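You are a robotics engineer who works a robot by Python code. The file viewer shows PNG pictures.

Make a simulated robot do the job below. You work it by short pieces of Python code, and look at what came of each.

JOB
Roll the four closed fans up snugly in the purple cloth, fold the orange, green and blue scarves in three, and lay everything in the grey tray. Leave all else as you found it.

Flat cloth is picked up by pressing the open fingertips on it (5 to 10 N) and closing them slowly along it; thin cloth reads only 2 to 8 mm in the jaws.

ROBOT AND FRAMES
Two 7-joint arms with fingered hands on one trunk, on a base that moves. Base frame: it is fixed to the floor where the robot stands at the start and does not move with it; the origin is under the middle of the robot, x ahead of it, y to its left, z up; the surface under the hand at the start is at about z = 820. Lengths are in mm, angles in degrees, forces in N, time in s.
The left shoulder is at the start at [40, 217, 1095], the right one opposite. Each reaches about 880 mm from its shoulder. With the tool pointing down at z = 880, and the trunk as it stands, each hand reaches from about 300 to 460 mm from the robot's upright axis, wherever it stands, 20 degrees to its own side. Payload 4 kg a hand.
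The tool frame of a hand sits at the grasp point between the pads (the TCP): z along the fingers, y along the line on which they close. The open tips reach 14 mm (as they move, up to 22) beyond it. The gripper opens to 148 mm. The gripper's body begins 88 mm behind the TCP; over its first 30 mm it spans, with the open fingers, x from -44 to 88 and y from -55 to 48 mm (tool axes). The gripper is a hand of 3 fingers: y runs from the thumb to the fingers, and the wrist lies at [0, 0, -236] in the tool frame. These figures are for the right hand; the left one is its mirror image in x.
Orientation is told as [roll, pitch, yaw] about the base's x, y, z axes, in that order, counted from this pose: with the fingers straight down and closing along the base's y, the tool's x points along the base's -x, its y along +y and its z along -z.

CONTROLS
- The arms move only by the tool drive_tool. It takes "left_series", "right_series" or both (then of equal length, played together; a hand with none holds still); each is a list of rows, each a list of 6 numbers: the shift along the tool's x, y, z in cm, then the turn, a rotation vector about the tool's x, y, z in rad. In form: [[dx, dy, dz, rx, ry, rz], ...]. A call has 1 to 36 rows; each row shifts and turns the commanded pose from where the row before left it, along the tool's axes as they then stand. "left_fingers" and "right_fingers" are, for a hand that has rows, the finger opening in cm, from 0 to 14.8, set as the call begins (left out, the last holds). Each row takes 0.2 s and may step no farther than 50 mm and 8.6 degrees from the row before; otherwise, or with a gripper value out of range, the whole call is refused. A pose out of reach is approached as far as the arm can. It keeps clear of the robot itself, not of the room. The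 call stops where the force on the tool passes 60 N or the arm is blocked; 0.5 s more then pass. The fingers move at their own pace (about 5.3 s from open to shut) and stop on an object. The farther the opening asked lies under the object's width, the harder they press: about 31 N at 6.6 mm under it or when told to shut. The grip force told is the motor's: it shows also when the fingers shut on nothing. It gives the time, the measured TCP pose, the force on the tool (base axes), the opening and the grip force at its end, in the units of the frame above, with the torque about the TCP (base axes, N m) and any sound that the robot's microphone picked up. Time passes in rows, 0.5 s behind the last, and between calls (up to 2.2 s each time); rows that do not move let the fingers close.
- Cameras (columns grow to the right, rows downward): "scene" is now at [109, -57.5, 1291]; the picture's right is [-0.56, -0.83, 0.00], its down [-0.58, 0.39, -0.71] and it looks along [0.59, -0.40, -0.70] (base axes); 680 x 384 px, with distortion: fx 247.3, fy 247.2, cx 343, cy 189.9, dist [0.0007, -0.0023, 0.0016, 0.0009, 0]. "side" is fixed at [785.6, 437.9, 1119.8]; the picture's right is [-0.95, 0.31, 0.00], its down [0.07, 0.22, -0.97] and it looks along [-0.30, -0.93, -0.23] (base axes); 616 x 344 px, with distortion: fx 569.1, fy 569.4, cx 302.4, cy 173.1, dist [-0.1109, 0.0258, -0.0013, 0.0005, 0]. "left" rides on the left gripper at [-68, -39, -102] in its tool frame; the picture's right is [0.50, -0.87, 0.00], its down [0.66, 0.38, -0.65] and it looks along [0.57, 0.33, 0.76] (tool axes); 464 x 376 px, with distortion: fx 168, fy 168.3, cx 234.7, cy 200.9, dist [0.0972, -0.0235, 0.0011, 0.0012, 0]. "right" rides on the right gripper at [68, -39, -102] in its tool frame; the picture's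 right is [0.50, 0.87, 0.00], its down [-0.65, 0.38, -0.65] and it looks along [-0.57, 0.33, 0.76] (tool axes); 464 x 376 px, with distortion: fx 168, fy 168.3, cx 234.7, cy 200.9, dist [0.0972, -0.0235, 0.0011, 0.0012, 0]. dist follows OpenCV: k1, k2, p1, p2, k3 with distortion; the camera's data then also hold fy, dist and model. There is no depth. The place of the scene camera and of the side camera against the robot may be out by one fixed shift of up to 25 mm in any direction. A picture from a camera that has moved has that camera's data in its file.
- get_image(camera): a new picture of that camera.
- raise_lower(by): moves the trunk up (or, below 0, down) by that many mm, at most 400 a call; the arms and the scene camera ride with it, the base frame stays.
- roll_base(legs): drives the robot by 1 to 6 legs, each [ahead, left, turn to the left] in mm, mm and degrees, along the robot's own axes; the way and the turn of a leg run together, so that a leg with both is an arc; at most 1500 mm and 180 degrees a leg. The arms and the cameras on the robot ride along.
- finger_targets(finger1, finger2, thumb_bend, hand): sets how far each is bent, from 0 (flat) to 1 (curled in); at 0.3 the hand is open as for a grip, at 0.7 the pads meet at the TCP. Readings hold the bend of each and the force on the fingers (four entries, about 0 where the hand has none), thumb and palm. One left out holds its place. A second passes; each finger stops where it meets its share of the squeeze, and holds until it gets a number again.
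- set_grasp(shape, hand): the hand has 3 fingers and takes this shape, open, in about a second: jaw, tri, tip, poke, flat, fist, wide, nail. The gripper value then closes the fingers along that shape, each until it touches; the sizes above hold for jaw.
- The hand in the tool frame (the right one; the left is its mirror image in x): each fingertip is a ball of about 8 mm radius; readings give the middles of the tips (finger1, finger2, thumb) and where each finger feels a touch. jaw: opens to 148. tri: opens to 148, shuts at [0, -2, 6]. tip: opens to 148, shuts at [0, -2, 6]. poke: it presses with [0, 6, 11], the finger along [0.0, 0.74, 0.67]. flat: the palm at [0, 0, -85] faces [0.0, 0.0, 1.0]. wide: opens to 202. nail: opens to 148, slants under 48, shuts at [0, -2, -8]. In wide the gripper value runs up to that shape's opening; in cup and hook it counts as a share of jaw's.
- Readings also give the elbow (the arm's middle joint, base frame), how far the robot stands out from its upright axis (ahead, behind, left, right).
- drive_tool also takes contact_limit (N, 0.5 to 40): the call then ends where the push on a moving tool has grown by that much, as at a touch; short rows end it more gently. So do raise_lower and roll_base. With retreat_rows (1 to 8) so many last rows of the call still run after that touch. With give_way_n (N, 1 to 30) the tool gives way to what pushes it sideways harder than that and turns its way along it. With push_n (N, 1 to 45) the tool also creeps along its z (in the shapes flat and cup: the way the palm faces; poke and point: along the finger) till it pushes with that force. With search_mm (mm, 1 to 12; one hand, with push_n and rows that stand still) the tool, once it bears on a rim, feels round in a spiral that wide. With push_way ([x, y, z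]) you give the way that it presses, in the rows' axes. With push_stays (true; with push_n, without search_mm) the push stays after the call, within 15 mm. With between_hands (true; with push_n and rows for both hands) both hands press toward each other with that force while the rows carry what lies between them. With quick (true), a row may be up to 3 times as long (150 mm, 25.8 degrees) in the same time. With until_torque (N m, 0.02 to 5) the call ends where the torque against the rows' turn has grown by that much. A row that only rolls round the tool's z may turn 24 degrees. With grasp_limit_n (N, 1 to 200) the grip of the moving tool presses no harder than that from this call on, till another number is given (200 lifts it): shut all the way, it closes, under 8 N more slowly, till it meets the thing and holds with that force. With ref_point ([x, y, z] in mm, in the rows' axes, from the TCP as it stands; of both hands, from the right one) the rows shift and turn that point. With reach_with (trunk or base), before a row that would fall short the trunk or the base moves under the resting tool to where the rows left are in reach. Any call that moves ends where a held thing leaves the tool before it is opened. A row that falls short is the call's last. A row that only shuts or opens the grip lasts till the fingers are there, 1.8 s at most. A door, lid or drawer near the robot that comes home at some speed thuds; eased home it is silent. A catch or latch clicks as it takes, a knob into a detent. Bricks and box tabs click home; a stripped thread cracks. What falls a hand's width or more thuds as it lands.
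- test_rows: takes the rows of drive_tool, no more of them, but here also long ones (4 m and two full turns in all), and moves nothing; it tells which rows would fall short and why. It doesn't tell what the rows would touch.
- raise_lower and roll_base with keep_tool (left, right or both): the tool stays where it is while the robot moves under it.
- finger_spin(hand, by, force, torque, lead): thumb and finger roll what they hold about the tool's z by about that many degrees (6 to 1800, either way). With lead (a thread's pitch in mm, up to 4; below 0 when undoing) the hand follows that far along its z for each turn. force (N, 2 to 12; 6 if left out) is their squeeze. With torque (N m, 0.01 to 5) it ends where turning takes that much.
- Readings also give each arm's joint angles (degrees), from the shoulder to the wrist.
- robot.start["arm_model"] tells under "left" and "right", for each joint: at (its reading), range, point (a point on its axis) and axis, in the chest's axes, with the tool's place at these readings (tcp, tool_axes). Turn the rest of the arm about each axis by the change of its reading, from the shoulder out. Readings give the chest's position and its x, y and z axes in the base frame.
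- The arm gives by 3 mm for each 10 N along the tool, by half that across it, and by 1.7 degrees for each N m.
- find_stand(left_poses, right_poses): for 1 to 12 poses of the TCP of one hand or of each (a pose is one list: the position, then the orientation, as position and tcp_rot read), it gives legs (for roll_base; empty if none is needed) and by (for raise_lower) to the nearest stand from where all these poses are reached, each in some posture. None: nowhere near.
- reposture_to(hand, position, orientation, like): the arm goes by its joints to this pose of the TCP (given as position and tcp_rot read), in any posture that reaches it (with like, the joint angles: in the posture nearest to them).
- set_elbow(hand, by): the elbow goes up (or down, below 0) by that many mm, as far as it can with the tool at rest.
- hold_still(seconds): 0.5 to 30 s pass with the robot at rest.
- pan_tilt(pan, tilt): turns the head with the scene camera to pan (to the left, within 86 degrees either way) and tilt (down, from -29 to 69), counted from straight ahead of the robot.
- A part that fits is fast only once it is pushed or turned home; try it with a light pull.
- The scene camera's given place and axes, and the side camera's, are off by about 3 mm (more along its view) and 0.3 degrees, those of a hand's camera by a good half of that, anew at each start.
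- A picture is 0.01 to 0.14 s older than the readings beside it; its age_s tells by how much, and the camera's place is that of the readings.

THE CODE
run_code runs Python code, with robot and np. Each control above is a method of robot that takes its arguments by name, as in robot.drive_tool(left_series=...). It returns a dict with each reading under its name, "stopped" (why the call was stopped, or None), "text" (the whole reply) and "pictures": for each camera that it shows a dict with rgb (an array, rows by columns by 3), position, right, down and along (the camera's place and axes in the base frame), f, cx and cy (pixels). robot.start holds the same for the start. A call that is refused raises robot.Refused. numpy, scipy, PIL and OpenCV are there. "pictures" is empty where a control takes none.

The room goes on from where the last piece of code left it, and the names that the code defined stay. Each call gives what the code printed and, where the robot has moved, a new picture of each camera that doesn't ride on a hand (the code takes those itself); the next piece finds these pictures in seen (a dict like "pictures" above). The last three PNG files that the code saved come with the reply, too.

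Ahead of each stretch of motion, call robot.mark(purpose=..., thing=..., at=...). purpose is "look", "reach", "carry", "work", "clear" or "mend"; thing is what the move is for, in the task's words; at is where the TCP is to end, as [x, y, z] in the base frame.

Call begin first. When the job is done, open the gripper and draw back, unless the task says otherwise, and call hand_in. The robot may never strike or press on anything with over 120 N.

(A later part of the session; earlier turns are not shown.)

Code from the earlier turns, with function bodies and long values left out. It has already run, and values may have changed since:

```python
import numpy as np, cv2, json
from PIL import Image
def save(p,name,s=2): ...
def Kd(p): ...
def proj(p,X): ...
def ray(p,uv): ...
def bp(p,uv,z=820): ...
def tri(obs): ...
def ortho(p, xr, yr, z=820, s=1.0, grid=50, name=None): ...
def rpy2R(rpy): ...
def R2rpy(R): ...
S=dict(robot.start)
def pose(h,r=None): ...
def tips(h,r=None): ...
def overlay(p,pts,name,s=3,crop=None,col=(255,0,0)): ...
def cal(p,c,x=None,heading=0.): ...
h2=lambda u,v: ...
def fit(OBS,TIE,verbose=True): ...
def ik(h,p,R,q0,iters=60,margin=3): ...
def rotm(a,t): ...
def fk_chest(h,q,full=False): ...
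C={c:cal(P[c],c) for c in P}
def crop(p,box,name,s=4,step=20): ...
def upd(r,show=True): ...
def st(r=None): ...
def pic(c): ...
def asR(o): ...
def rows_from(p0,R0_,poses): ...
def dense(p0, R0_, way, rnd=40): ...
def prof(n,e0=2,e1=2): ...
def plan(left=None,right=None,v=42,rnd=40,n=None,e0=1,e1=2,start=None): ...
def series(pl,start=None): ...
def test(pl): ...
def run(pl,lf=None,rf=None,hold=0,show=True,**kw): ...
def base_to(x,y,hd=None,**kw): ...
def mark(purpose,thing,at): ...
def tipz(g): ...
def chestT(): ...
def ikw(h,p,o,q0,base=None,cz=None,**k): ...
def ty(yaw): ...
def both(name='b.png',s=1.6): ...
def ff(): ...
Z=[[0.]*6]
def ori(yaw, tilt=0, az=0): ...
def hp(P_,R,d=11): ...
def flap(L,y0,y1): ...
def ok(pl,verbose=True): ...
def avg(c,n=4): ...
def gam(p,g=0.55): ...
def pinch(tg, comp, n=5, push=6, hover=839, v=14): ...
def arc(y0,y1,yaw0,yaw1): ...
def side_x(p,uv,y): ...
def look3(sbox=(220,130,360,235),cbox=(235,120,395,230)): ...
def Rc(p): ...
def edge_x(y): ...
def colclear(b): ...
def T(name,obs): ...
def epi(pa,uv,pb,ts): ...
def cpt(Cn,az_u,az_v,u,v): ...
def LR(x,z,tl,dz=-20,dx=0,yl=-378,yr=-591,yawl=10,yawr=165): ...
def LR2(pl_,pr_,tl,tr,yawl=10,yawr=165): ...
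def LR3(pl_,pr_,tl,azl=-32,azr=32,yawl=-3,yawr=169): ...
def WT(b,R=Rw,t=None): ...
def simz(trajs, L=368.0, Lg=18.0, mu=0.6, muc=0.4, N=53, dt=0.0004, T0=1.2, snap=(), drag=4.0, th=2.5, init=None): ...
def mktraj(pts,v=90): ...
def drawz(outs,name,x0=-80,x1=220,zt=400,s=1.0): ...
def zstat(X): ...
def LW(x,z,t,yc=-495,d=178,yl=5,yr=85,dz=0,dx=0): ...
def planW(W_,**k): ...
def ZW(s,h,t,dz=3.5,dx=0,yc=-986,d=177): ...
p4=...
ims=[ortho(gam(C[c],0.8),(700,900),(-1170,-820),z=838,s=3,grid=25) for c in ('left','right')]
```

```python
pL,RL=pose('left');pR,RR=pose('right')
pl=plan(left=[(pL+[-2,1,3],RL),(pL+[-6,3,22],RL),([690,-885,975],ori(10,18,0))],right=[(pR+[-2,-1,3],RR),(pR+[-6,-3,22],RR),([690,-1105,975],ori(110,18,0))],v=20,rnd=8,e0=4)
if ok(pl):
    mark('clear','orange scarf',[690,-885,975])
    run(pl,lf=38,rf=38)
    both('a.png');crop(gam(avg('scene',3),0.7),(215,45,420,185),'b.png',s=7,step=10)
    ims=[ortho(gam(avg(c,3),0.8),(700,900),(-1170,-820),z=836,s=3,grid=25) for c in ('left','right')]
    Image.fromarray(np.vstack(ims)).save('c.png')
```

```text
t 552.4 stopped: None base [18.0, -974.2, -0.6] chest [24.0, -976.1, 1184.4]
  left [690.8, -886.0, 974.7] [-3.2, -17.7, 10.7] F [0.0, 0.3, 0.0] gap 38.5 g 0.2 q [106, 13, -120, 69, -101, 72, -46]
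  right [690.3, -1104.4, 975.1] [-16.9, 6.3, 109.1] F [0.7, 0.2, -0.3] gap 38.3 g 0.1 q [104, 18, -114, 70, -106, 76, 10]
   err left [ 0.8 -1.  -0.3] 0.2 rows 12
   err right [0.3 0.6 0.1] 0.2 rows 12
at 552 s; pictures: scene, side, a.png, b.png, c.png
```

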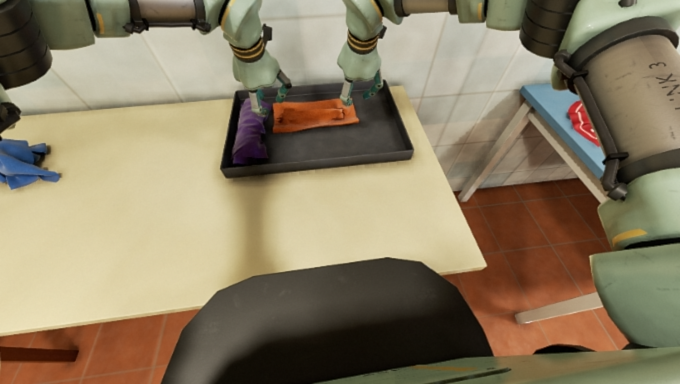

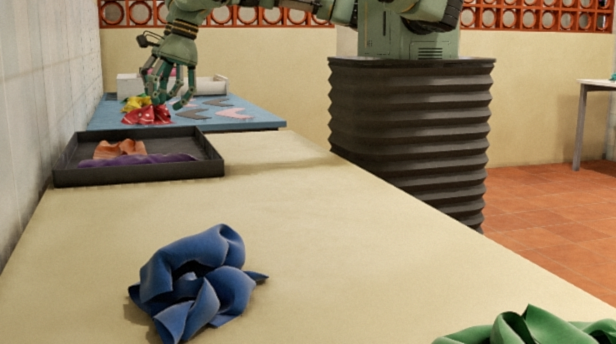

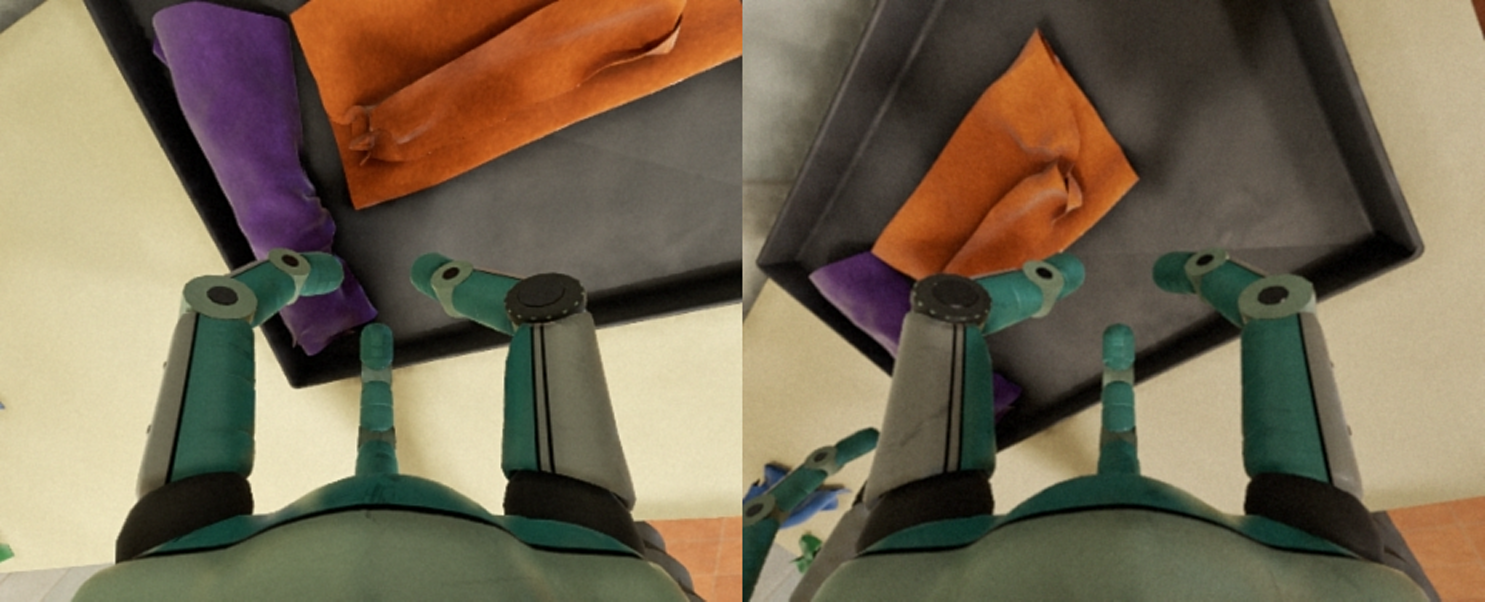

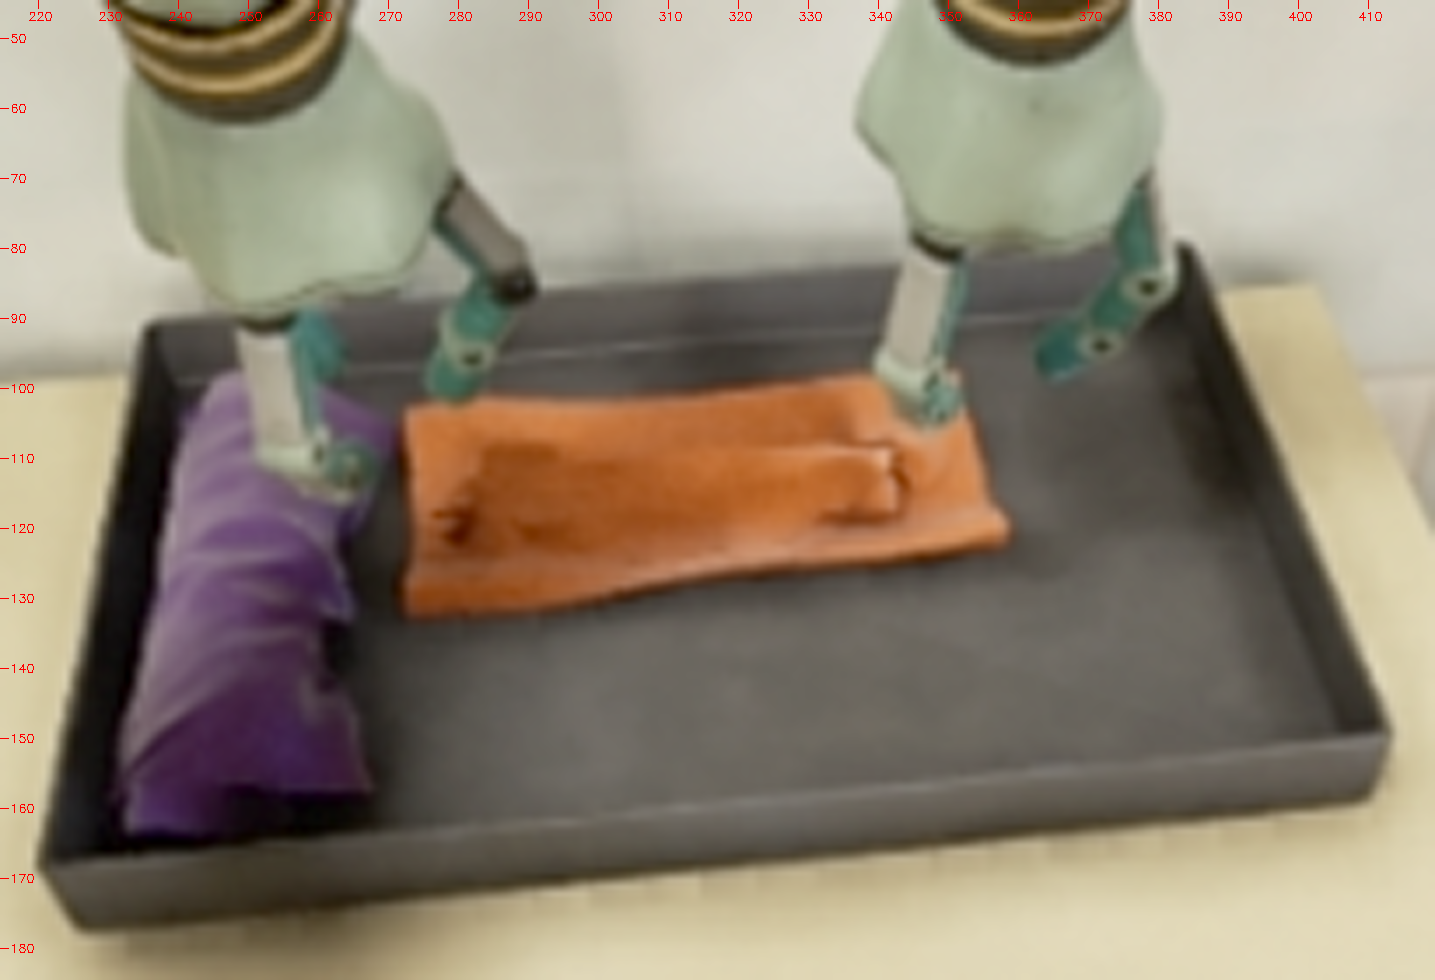

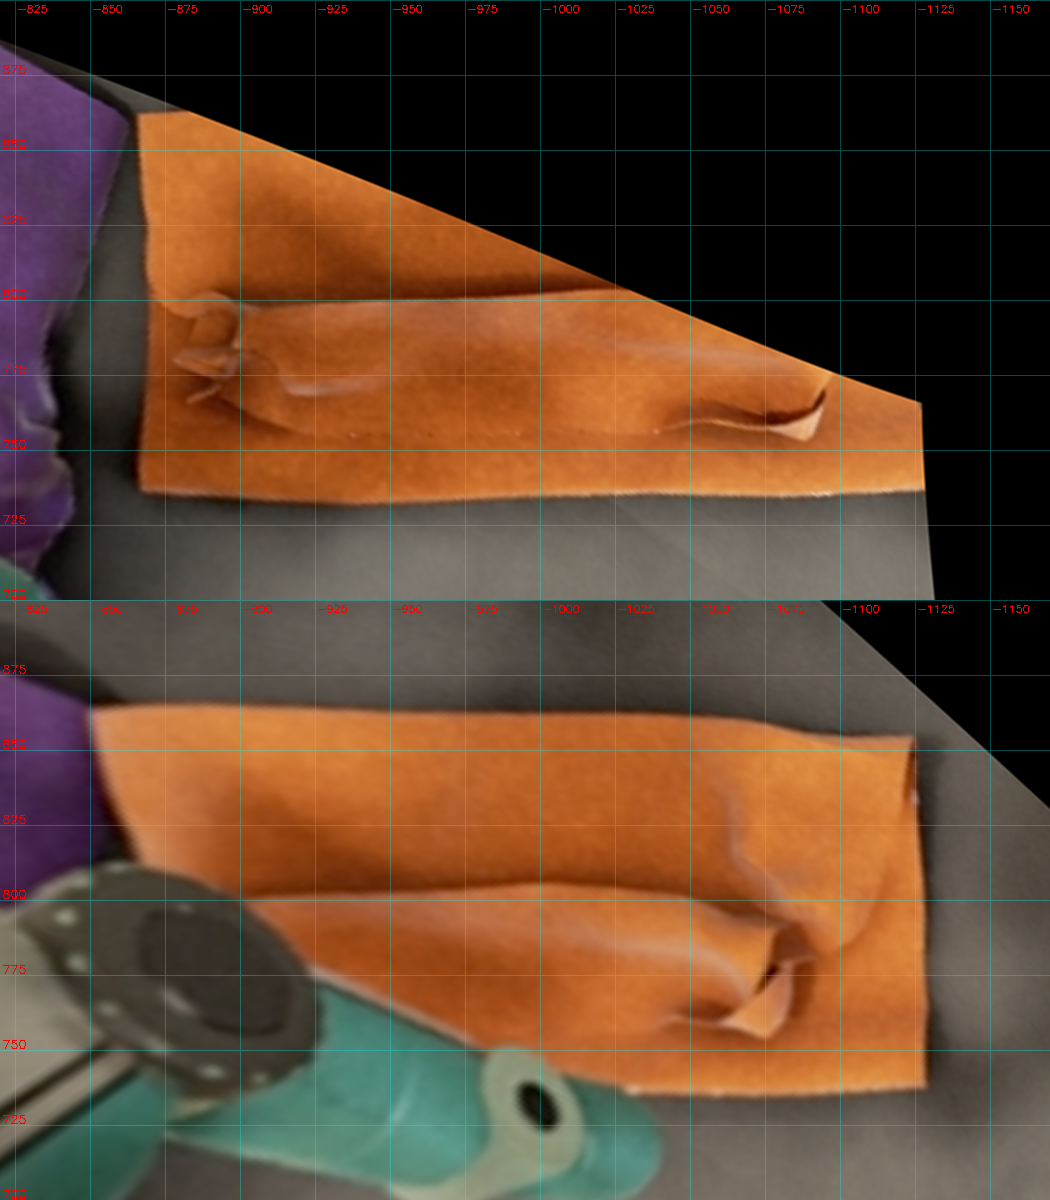

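```python
RwL=ori(30,26,0);RwR=ori(150,26,0)
cands=np.array([[-35.5,20.5,5.5],[35.5,20.5,5.5],[0,-41,6.5]])
tL=cands[np.argmin((cands@RwL.T)[:,2])];tR=cands[np.argmin((cands@RwR.T)[:,2])]
print((cands@RwL.T).round(),(cands@RwR.T).round())
def WW(a,b): return WT(a,RwL,tL),WT(b,RwR,tR)
pa=planW([WW([760,-930,885],[760,-1045,885]),WW([768,-930,842],[768,-1045,842])],v=36,rnd=20,e1=3)
print(test(pa))
print(test(planW([WW([760,-930,885],[760,-1045,885]),WW([770,-930,836],[770,-1045,836]),WW([750,-870,836],[750,-1122,836])],v=42)))
```

```text
[[ 21.  36.   4.]
 [-34.   0. -23.]
 [ 21. -36.   3.]] [[-34.  -0. -23.]
 [ 21. -36.   4.]
 [ 21.  36.   3.]]
left hand would fall short: row 7, 8, 9 (row 7: the arm is stretched; short by 19.0 mm and 2.0 degrees; no clear posture reaches the last pose from here; it does with the base 100.0 mm ahead and 0.0 to the left; it does with the tool turned by [-7.0, -29.0, -4.0] degrees about the base axes; with reach_with the robot looks for a place from which the rows are in reach)
right hand would fall short: row 7, 8, 9, 10 (row 7: the arm is stretched; short by 4.0 mm and 1.0 degrees; no clear posture reaches the last pose from here; it does with the base 100.0 mm ahead and 0.0 to the left; it does with the tool turned by [7.0, -29.0, 3.0] degrees about the base axes; with reach_with the robot looks for a place from which the rows are in reach)
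left fingertips at the last pose, as now bent (base frame): [[817.0, -906.0, 866.0], [782.0, -930.0, 848.0], [817.0, -953.0, 866.0]]
right fingertips at the last pose, as now bent (base frame): [[818.0, -1069.0, 866.0], [781.0, -1044.0, 848.0], [818.0, -1022.0, 866.0]]
left hand would fall short: row 5, 6 (row 5: the arm is stretched; short by 7.0 mm and 1.0 degrees; another posture of the arm reaches the last pose; with reach_with the robot looks for a place from which the rows are in reach)
right hand would fall short: row 6, 7 (row 6: the arm is stretched; short by 11.0 mm and 3.0 degrees; another posture of the arm reaches the last pose; with reach_with the robot looks for a place from which the rows are in reach)
left fingertips at the last pose, as now bent (base frame): [[799.0, -846.0, 860.0], [763.0, -870.0, 843.0], [799.0, -893.0, 860.0]]
right fingertips at the last pose, as now bent (base frame): [[800.0, -1146.0, 860.0], [763.0, -1121.0, 842.0], [800.0, -1099.0, 860.0]]
at 552 s; pictures: scene, side
```

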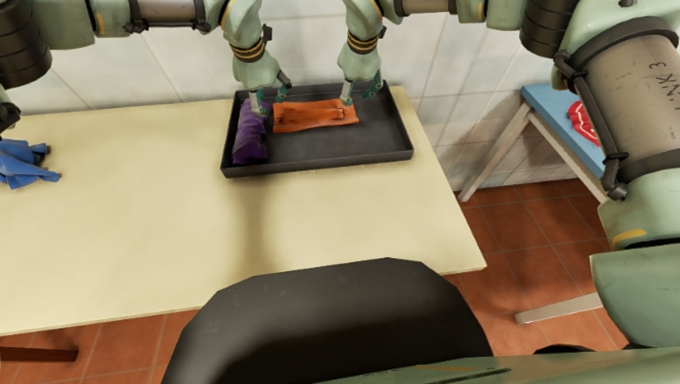

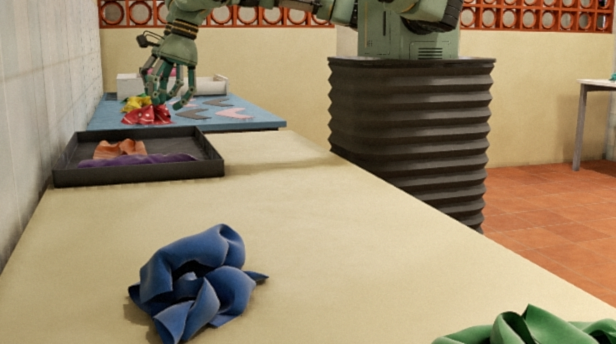

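```python
RwL=ori(30,34,0);RwR=ori(150,34,0)
pa=planW([WW([755,-912,885],[755,-1066,885]),WW([768,-912,843],[771,-1066,843])],v=36,rnd=20,e1=3)
t1=ok(pa);t2=ok(planW([WW([755,-912,885],[755,-1066,885]),WW([774,-912,834],[777,-1066,834]),WW([750,-870,836],[750,-1122,836])],v=42))
print(t1,t2)
if t1 and t2:
    mark('reach','orange scarf',WW([768,-912,843],[771,-1066,843])[0][0])
    run(pa,lf=66,rf=66)
    print(tips('left').round(1),tips('right').round(1))
    both('a.png');crop(gam(avg('scene',3),0.7),(215,45,420,185),'b.png',s=7,step=10)
```

```text
True True
t 555.8 stopped: None base [18.0, -974.2, -0.6] chest [24.2, -976.1, 1184.4]
  left [799.1, -911.4, 871.3] [-18.5, -29.2, 34.7] F [-0.4, 0.5, -0.1] gap 65.9 g 0.1 q [86, 0, -117, 36, -110, 53, -26]
  right [801.9, -1066.3, 871.0] [-19.2, 29.0, 144.7] F [0.7, 1.4, -0.1] gap 65.5 g 0.0 q [86, 2, -115, 36, -110, 52, -28]
   err left [0.2 0.6 0.8] 0.3 rows 10
   err right [-0.  -0.3  0.5] 0.5 rows 10
[[ 820.6 -876.8  877.8]
 [ 768.  -910.7  843.1]
 [ 819.2 -947.5  878.3]] [[  821.6 -1101.6   877.2]
 [  771.8 -1066.    842.8]
 [  823.3 -1030.6   878.2]]
at 556 s; pictures: scene, side, a.png, b.png
```

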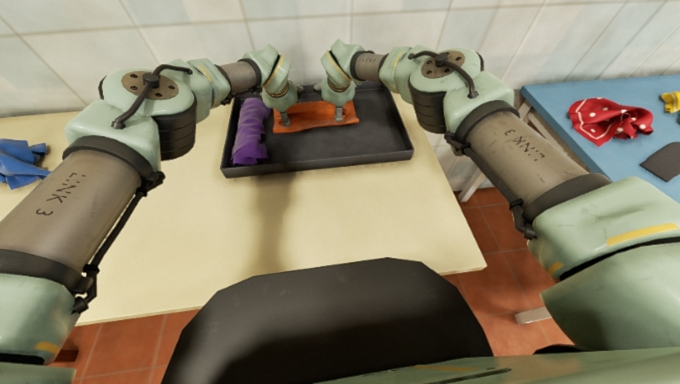

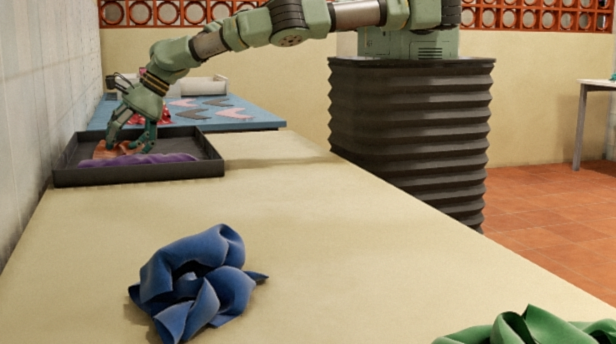

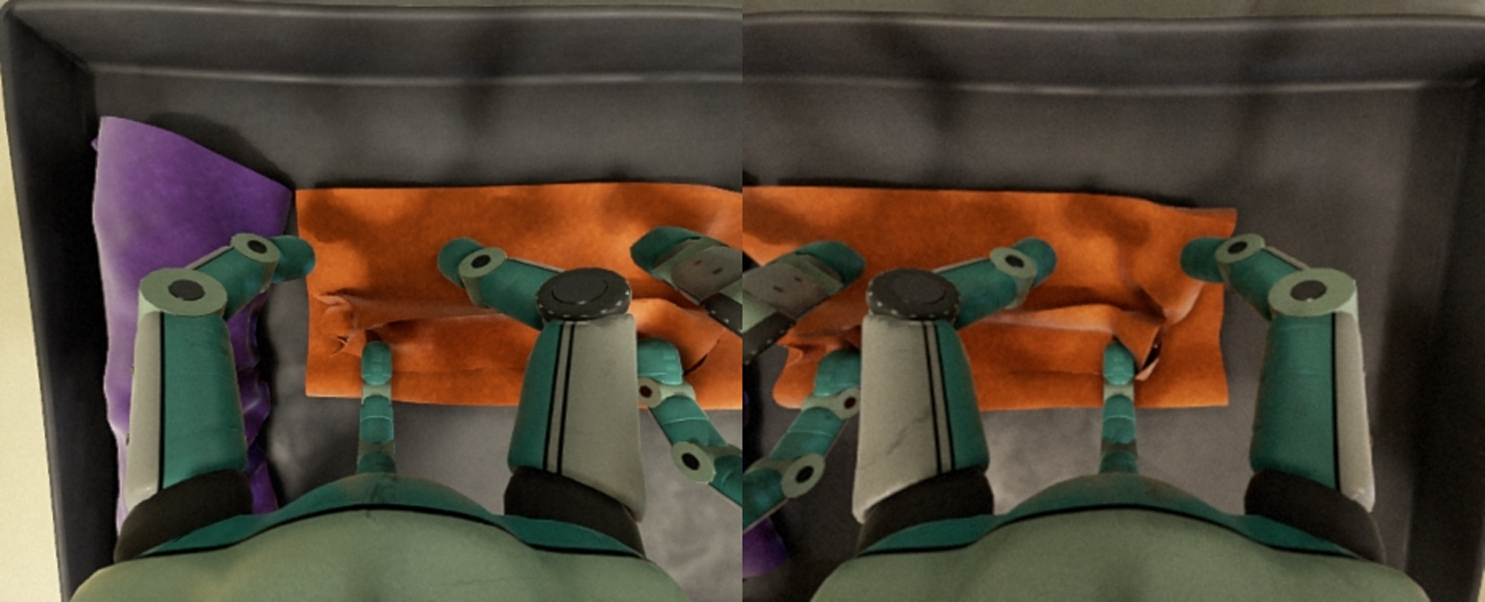

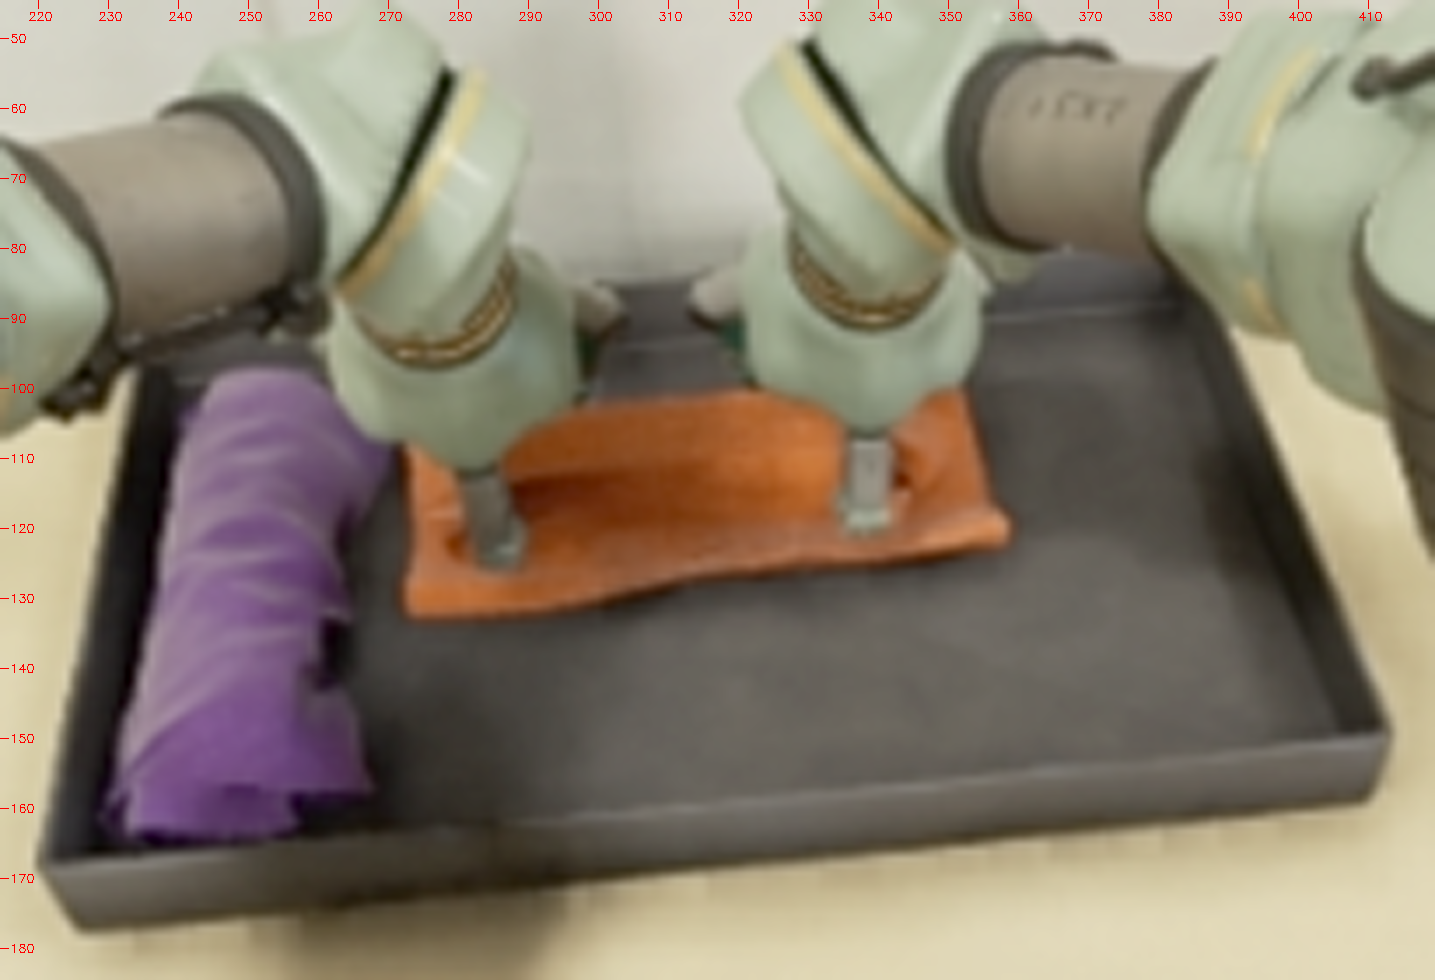

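```python
mark('work','orange scarf',pose('left')[0]+[-18,40,-6])
upd(robot.drive_tool(left_series=Z*3,right_series=Z*3,push_n=2.5),show=False)
print(tips('left').round(1)[1],tips('right').round(1)[1],S['left_ft_force'],S['right_ft_force'])
pl=plan(left=[(pose('left')[0]+[-21,4,0],None)],right=[(pose('right')[0]+[-21,-4,0],None)],n=4,e0=0,e1=0)
run(pl,push_n=2.5)
print(tips('left').round(1)[1],tips('right').round(1)[1])
both('a.png');crop(gam(avg('scene',3),0.7),(215,45,420,185),'b.png',s=7,step=10)
```

```text
[ 769.5 -910.6  840.9] [  773.2 -1065.3   840.7] [-0.1, 0.1, 0.0] [0.7, 1.2, -0.2]
t 558.6 stopped: None base [18.0, -974.2, -0.6] chest [24.2, -976.0, 1184.4]
  left [781.0, -907.6, 866.0] [-18.5, -29.2, 34.7] F [0.2, 0.5, -0.5] gap 65.9 g 0.0 q [89, 4, -120, 48, -115, 52, -15]
  right [784.3, -1070.4, 866.1] [-19.3, 29.0, 144.7] F [1.1, 1.0, -0.3] gap 65.5 g 0.0 q [88, 6, -118, 47, -115, 51, -18]
   err left [ 1.4 -0.4 -3. ] 0.1 rows 4
   err right [ 1.9 -0.8 -2.7] 0.1 rows 4
[ 749.9 -906.9  837.8] [  754.2 -1070.1   837.9]
at 559 s; pictures: scene, side, a.png, b.png
```

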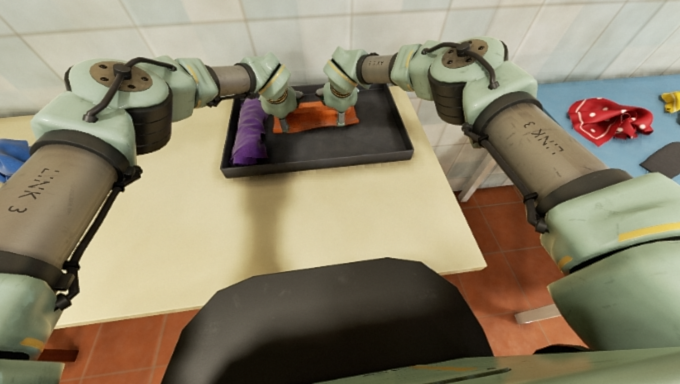

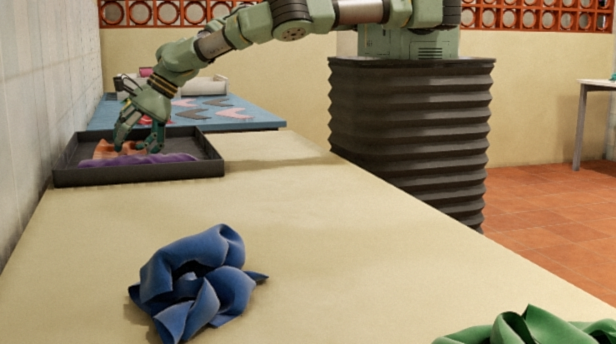

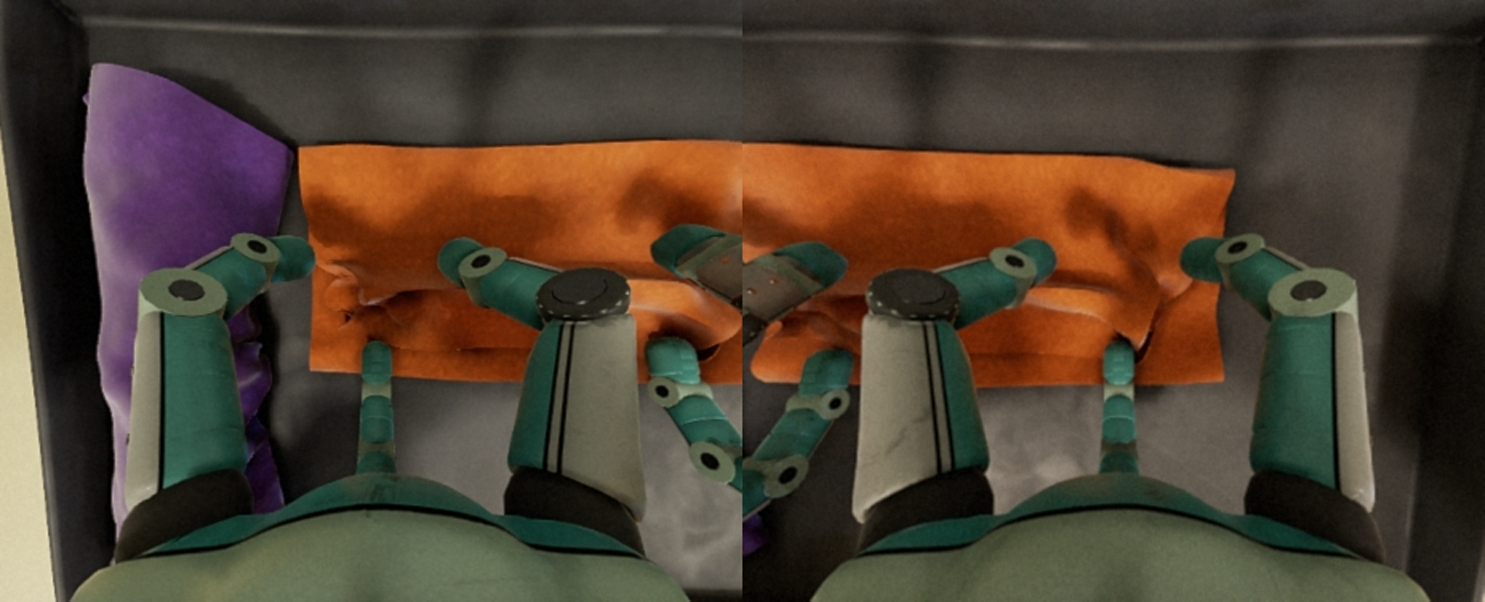

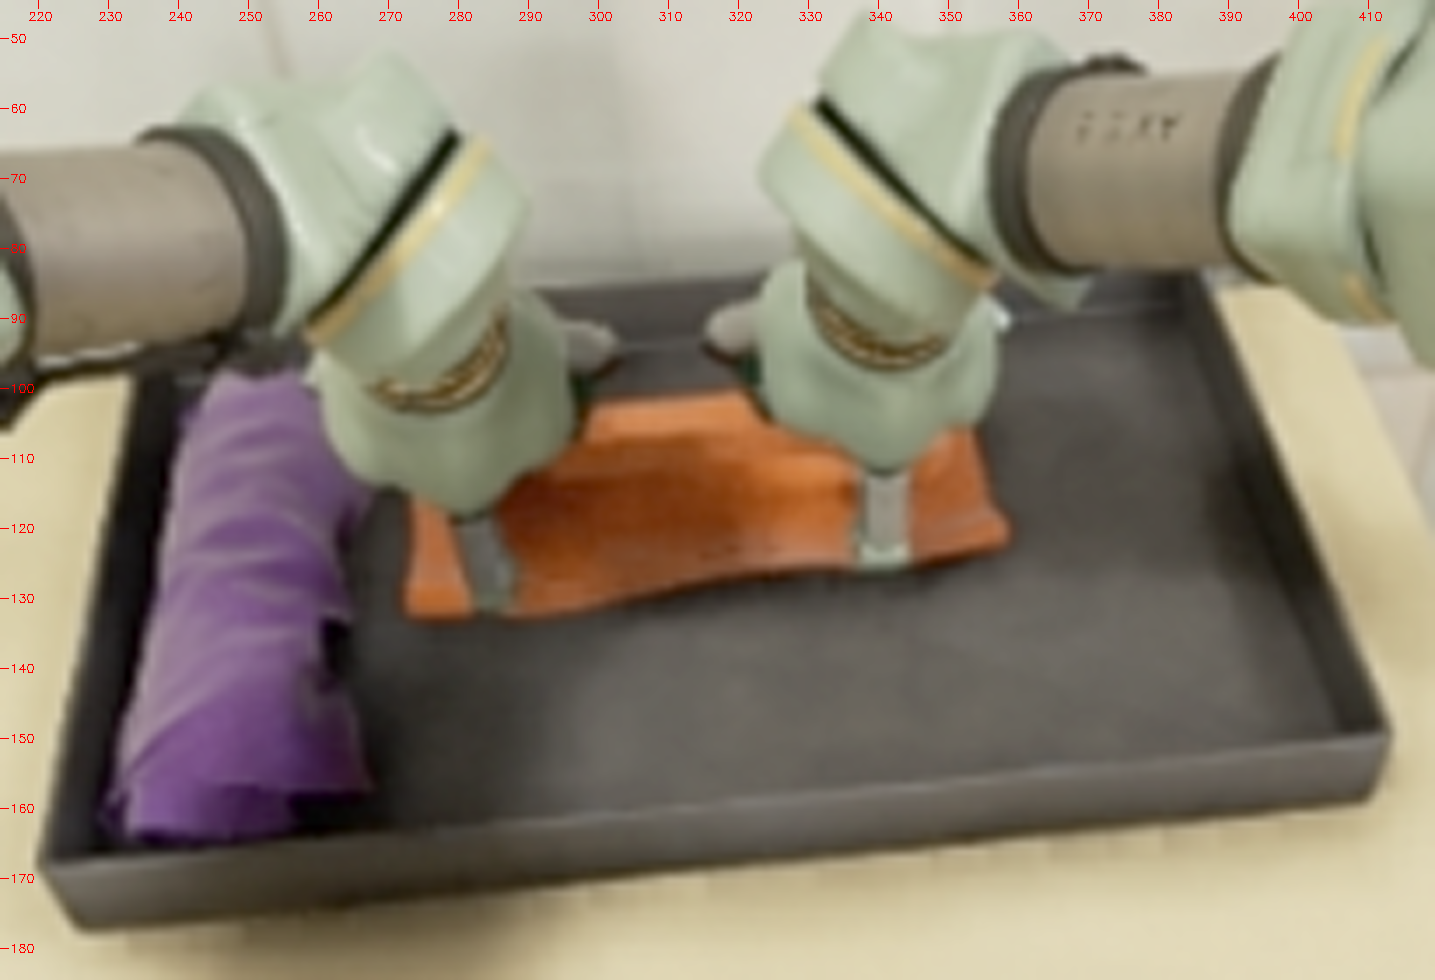

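```python
ims=[ortho(gam(avg(c,4),0.8),(710,880),(-1150,-840),z=835,s=4,grid=25) for c in ('left','right')]
Image.fromarray(np.vstack(ims)).save('c.png')
```

```text
at 559 s; pictures: c.png
```

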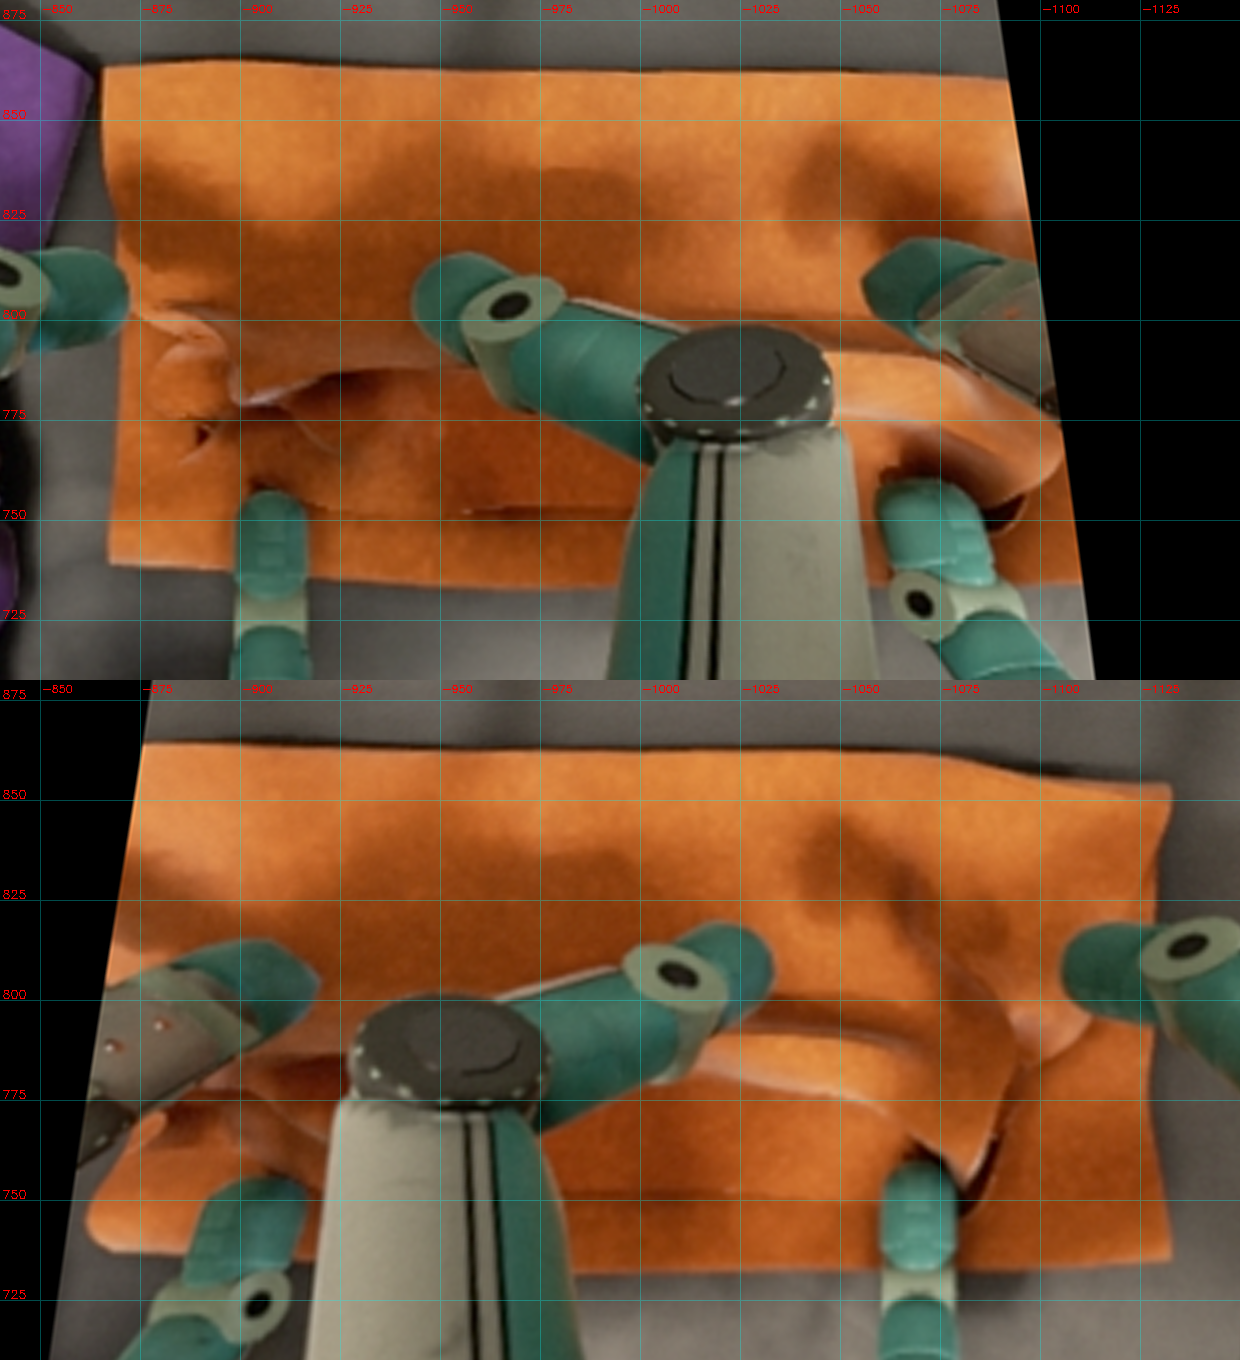

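```python
tL=np.array(S['left_fingertips'][1]);tR=np.array(S['right_fingertips'][1])
pa=planW([WW([757,-908,850],[758,-1064,850]),WW([768,-912,848],[766,-1058,848]),WW([767,-912,837],[765,-1058,837])],v=12,rnd=5,e0=0,e1=1)
if ok(pa):
    run(pa,show=False)
    upd(robot.drive_tool(left_series=Z*4,right_series=Z*4,push_n=4),show=False)
    print(tips('left').round(1)[1],tips('right').round(1)[1],S['left_ft_force'],S['right_ft_force'])
    both('a.png')
```

```text
[ 771.3 -913.3  834.8] [  766.4 -1058.2   835.5] [-1.1, 0.6, 2.4] [-0.4, 1.2, 2.8]
at 562 s; pictures: scene, side, a.png
```

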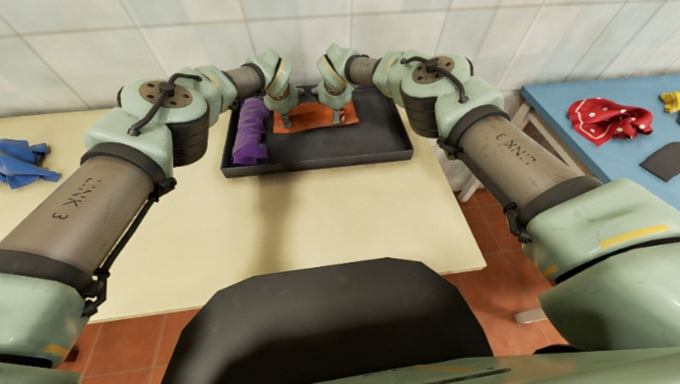

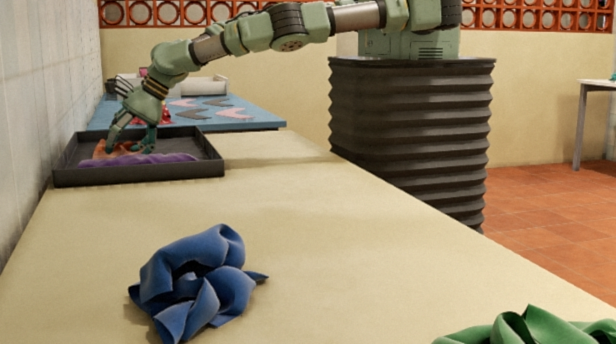

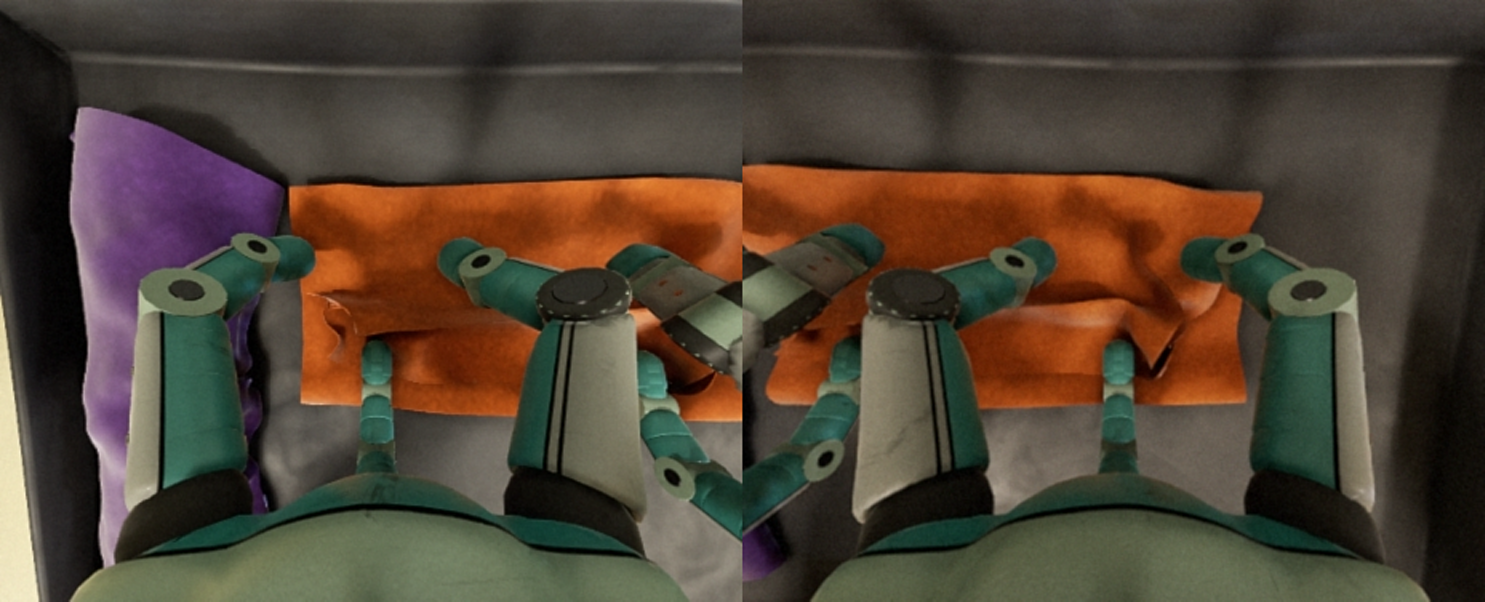

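```python
pl=plan(left=[(pose('left')[0]+[-19,3,0],None)],right=[(pose('right')[0]+[-18,-3,0],None)],n=4,e0=0,e1=0)
run(pl,push_n=3)
print(tips('left').round(1)[1],tips('right').round(1)[1])
ims=[ortho(gam(avg(c,4),0.8),(700,880),(-1150,-840),z=835,s=4,grid=25) for c in ('left','right')]
Image.fromarray(np.vstack(ims)).save('c.png')
```

```text
t 563.4 stopped: None base [18.1, -974.2, -0.6] chest [23.2, -975.9, 1184.5]
  left [785.4, -909.9, 859.9] [-18.6, -29.2, 34.8] F [2.8, 0.3, 6.0] gap 64.3 g 0.1 q [87, 3, -119, 44, -114, 51, -18]
  right [782.3, -1060.0, 861.1] [-18.2, 28.9, 145.2] F [3.0, 1.4, 5.9] gap 64.3 g 0.2 q [87, 4, -118, 45, -114, 52, -20]
   err left [ 3.4 -0.4 -2.4] 0.3 rows 4
   err right [ 3.4  1.1 -2.1] 0.3 rows 4
[ 758.1 -910.5  834.8] [  753.4 -1060.4   835.8]
at 564 s; pictures: scene, side, c.png
```

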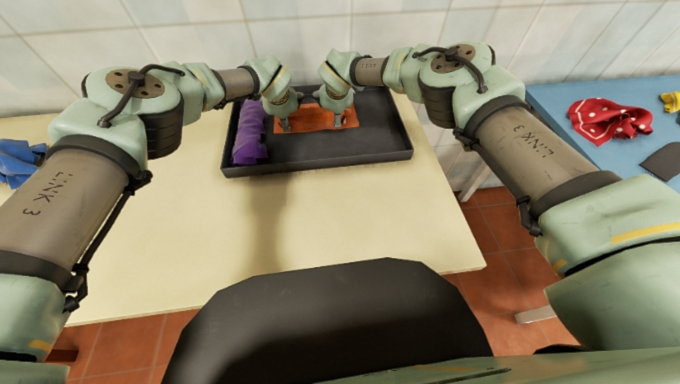

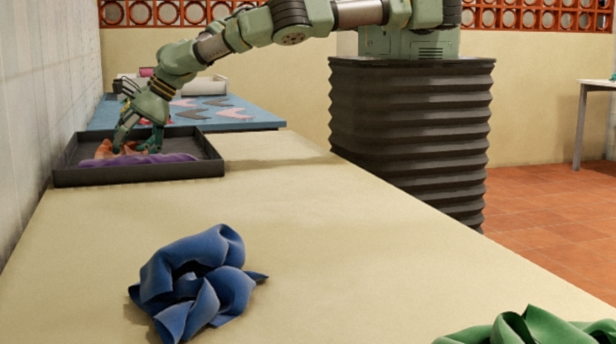

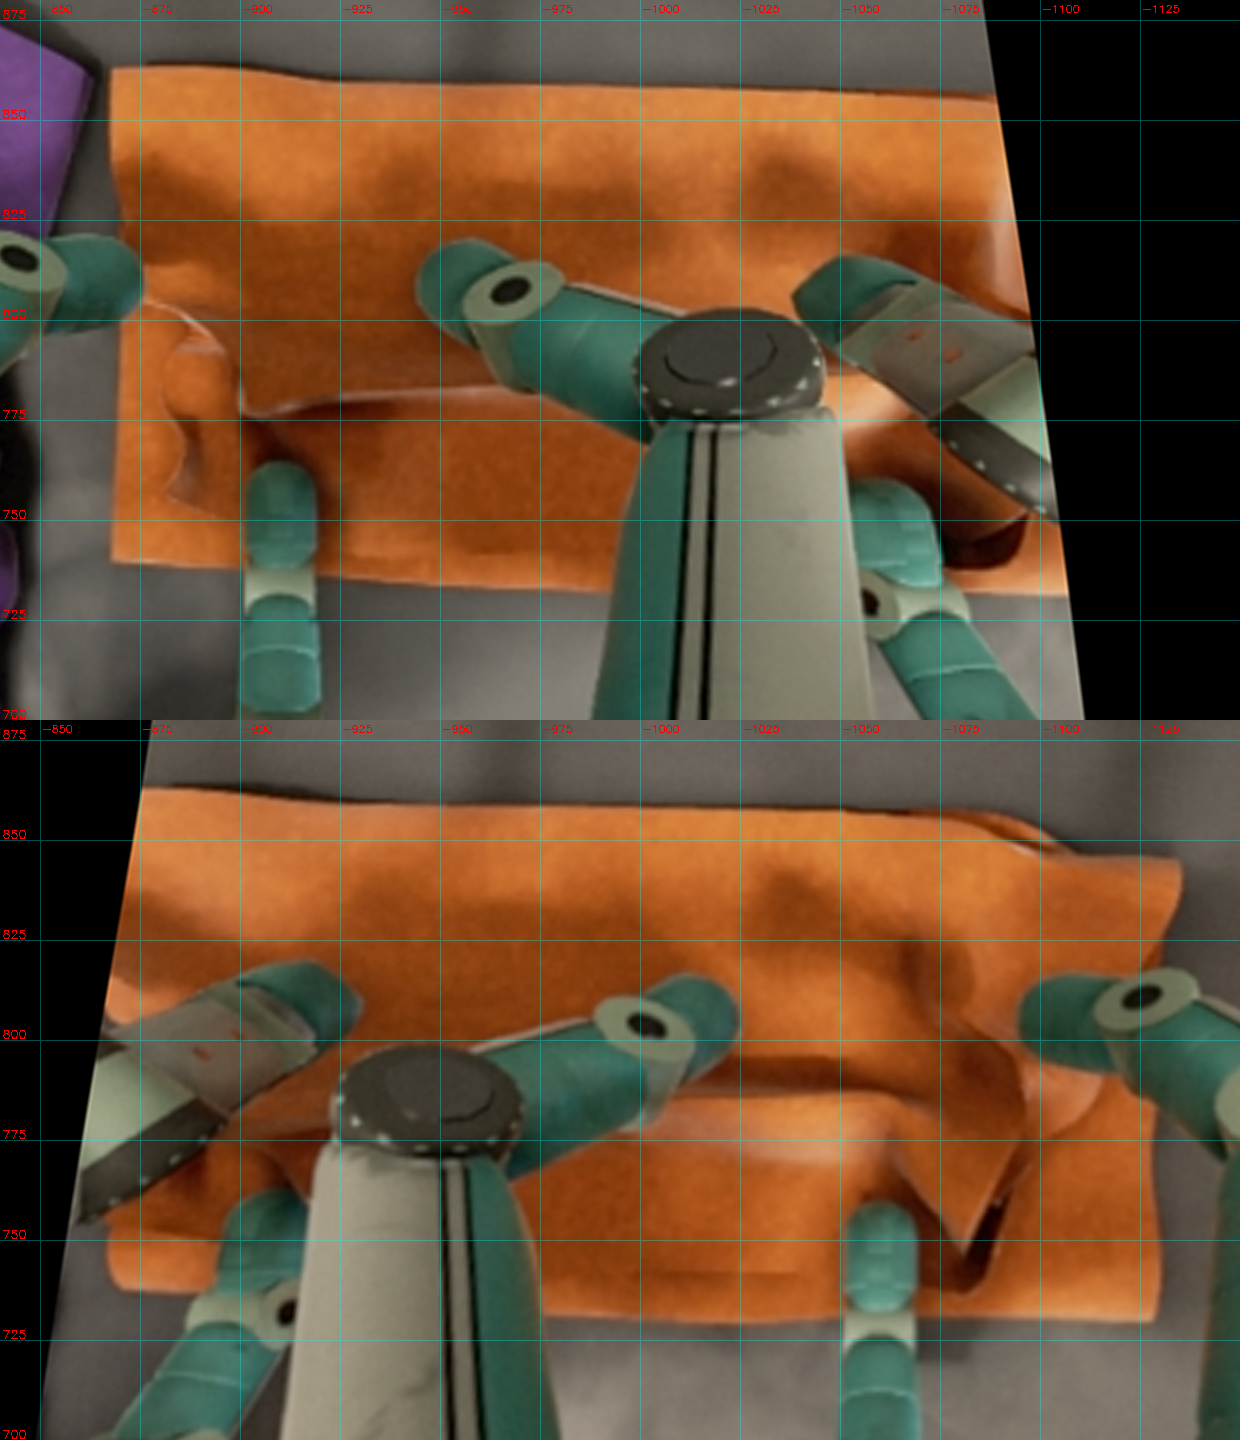

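```python
tL=np.array(S['left_fingertips'][1]);tR=np.array(S['right_fingertips'][1]);print(tL,tR)
pL,RL=pose('left');pR,RR=pose('right')
pl=plan(left=[(pL+[0,14,3.5],RwL),(pL+[-4,32,5],RwL),(pL+[-8,38,35],RwL),([690,-880,975],ori(20,18,0))],
        right=[(pR+[2,-20,3.5],RwR),(pR+[-2,-52,5],RwR),(pR+[-8,-58,35],RwR),([690,-1110,975],ori(155,18,0))],v=18,rnd=6,e0=2)
if ok(pl):
    run({h:v[:6] for h,v in pl.items()},show=False)
    mark('clear','orange scarf',[690,-880,975])
    run({h:v[6:] for h,v in pl.items()},lf=38,rf=38)
    both('a.png');crop(gam(avg('scene',3),0.7),(215,45,420,185),'b.png',s=7,step=10)
    crop(gam(avg('side',3),0.6),(40,100,240,195),'c.png',s=7,step=10)
```

```text
[32.1 17.7  5.4] [-32.8  19.3   5. ]
t 569.2 stopped: None base [18.0, -974.2, -0.6] chest [24.0, -976.1, 1184.4]
  left [690.6, -880.4, 973.4] [-6.2, -17.0, 20.7] F [0.1, 0.6, 0.1] gap 38.2 g 0.1 q [106, 14, -119, 70, -102, 72, -36]
  right [690.3, -1110.3, 975.1] [-8.0, 16.2, 153.9] F [0.7, 0.1, -0.8] gap 38.9 g 0.0 q [106, 18, -118, 71, -102, 73, -34]
   err left [ 0.6 -0.4 -1.6] 0.3 rows 7
   err right [ 0.3 -0.3  0.1] 0.2 rows 7
at 569 s; pictures: scene, side, a.png, b.png, c.png
```

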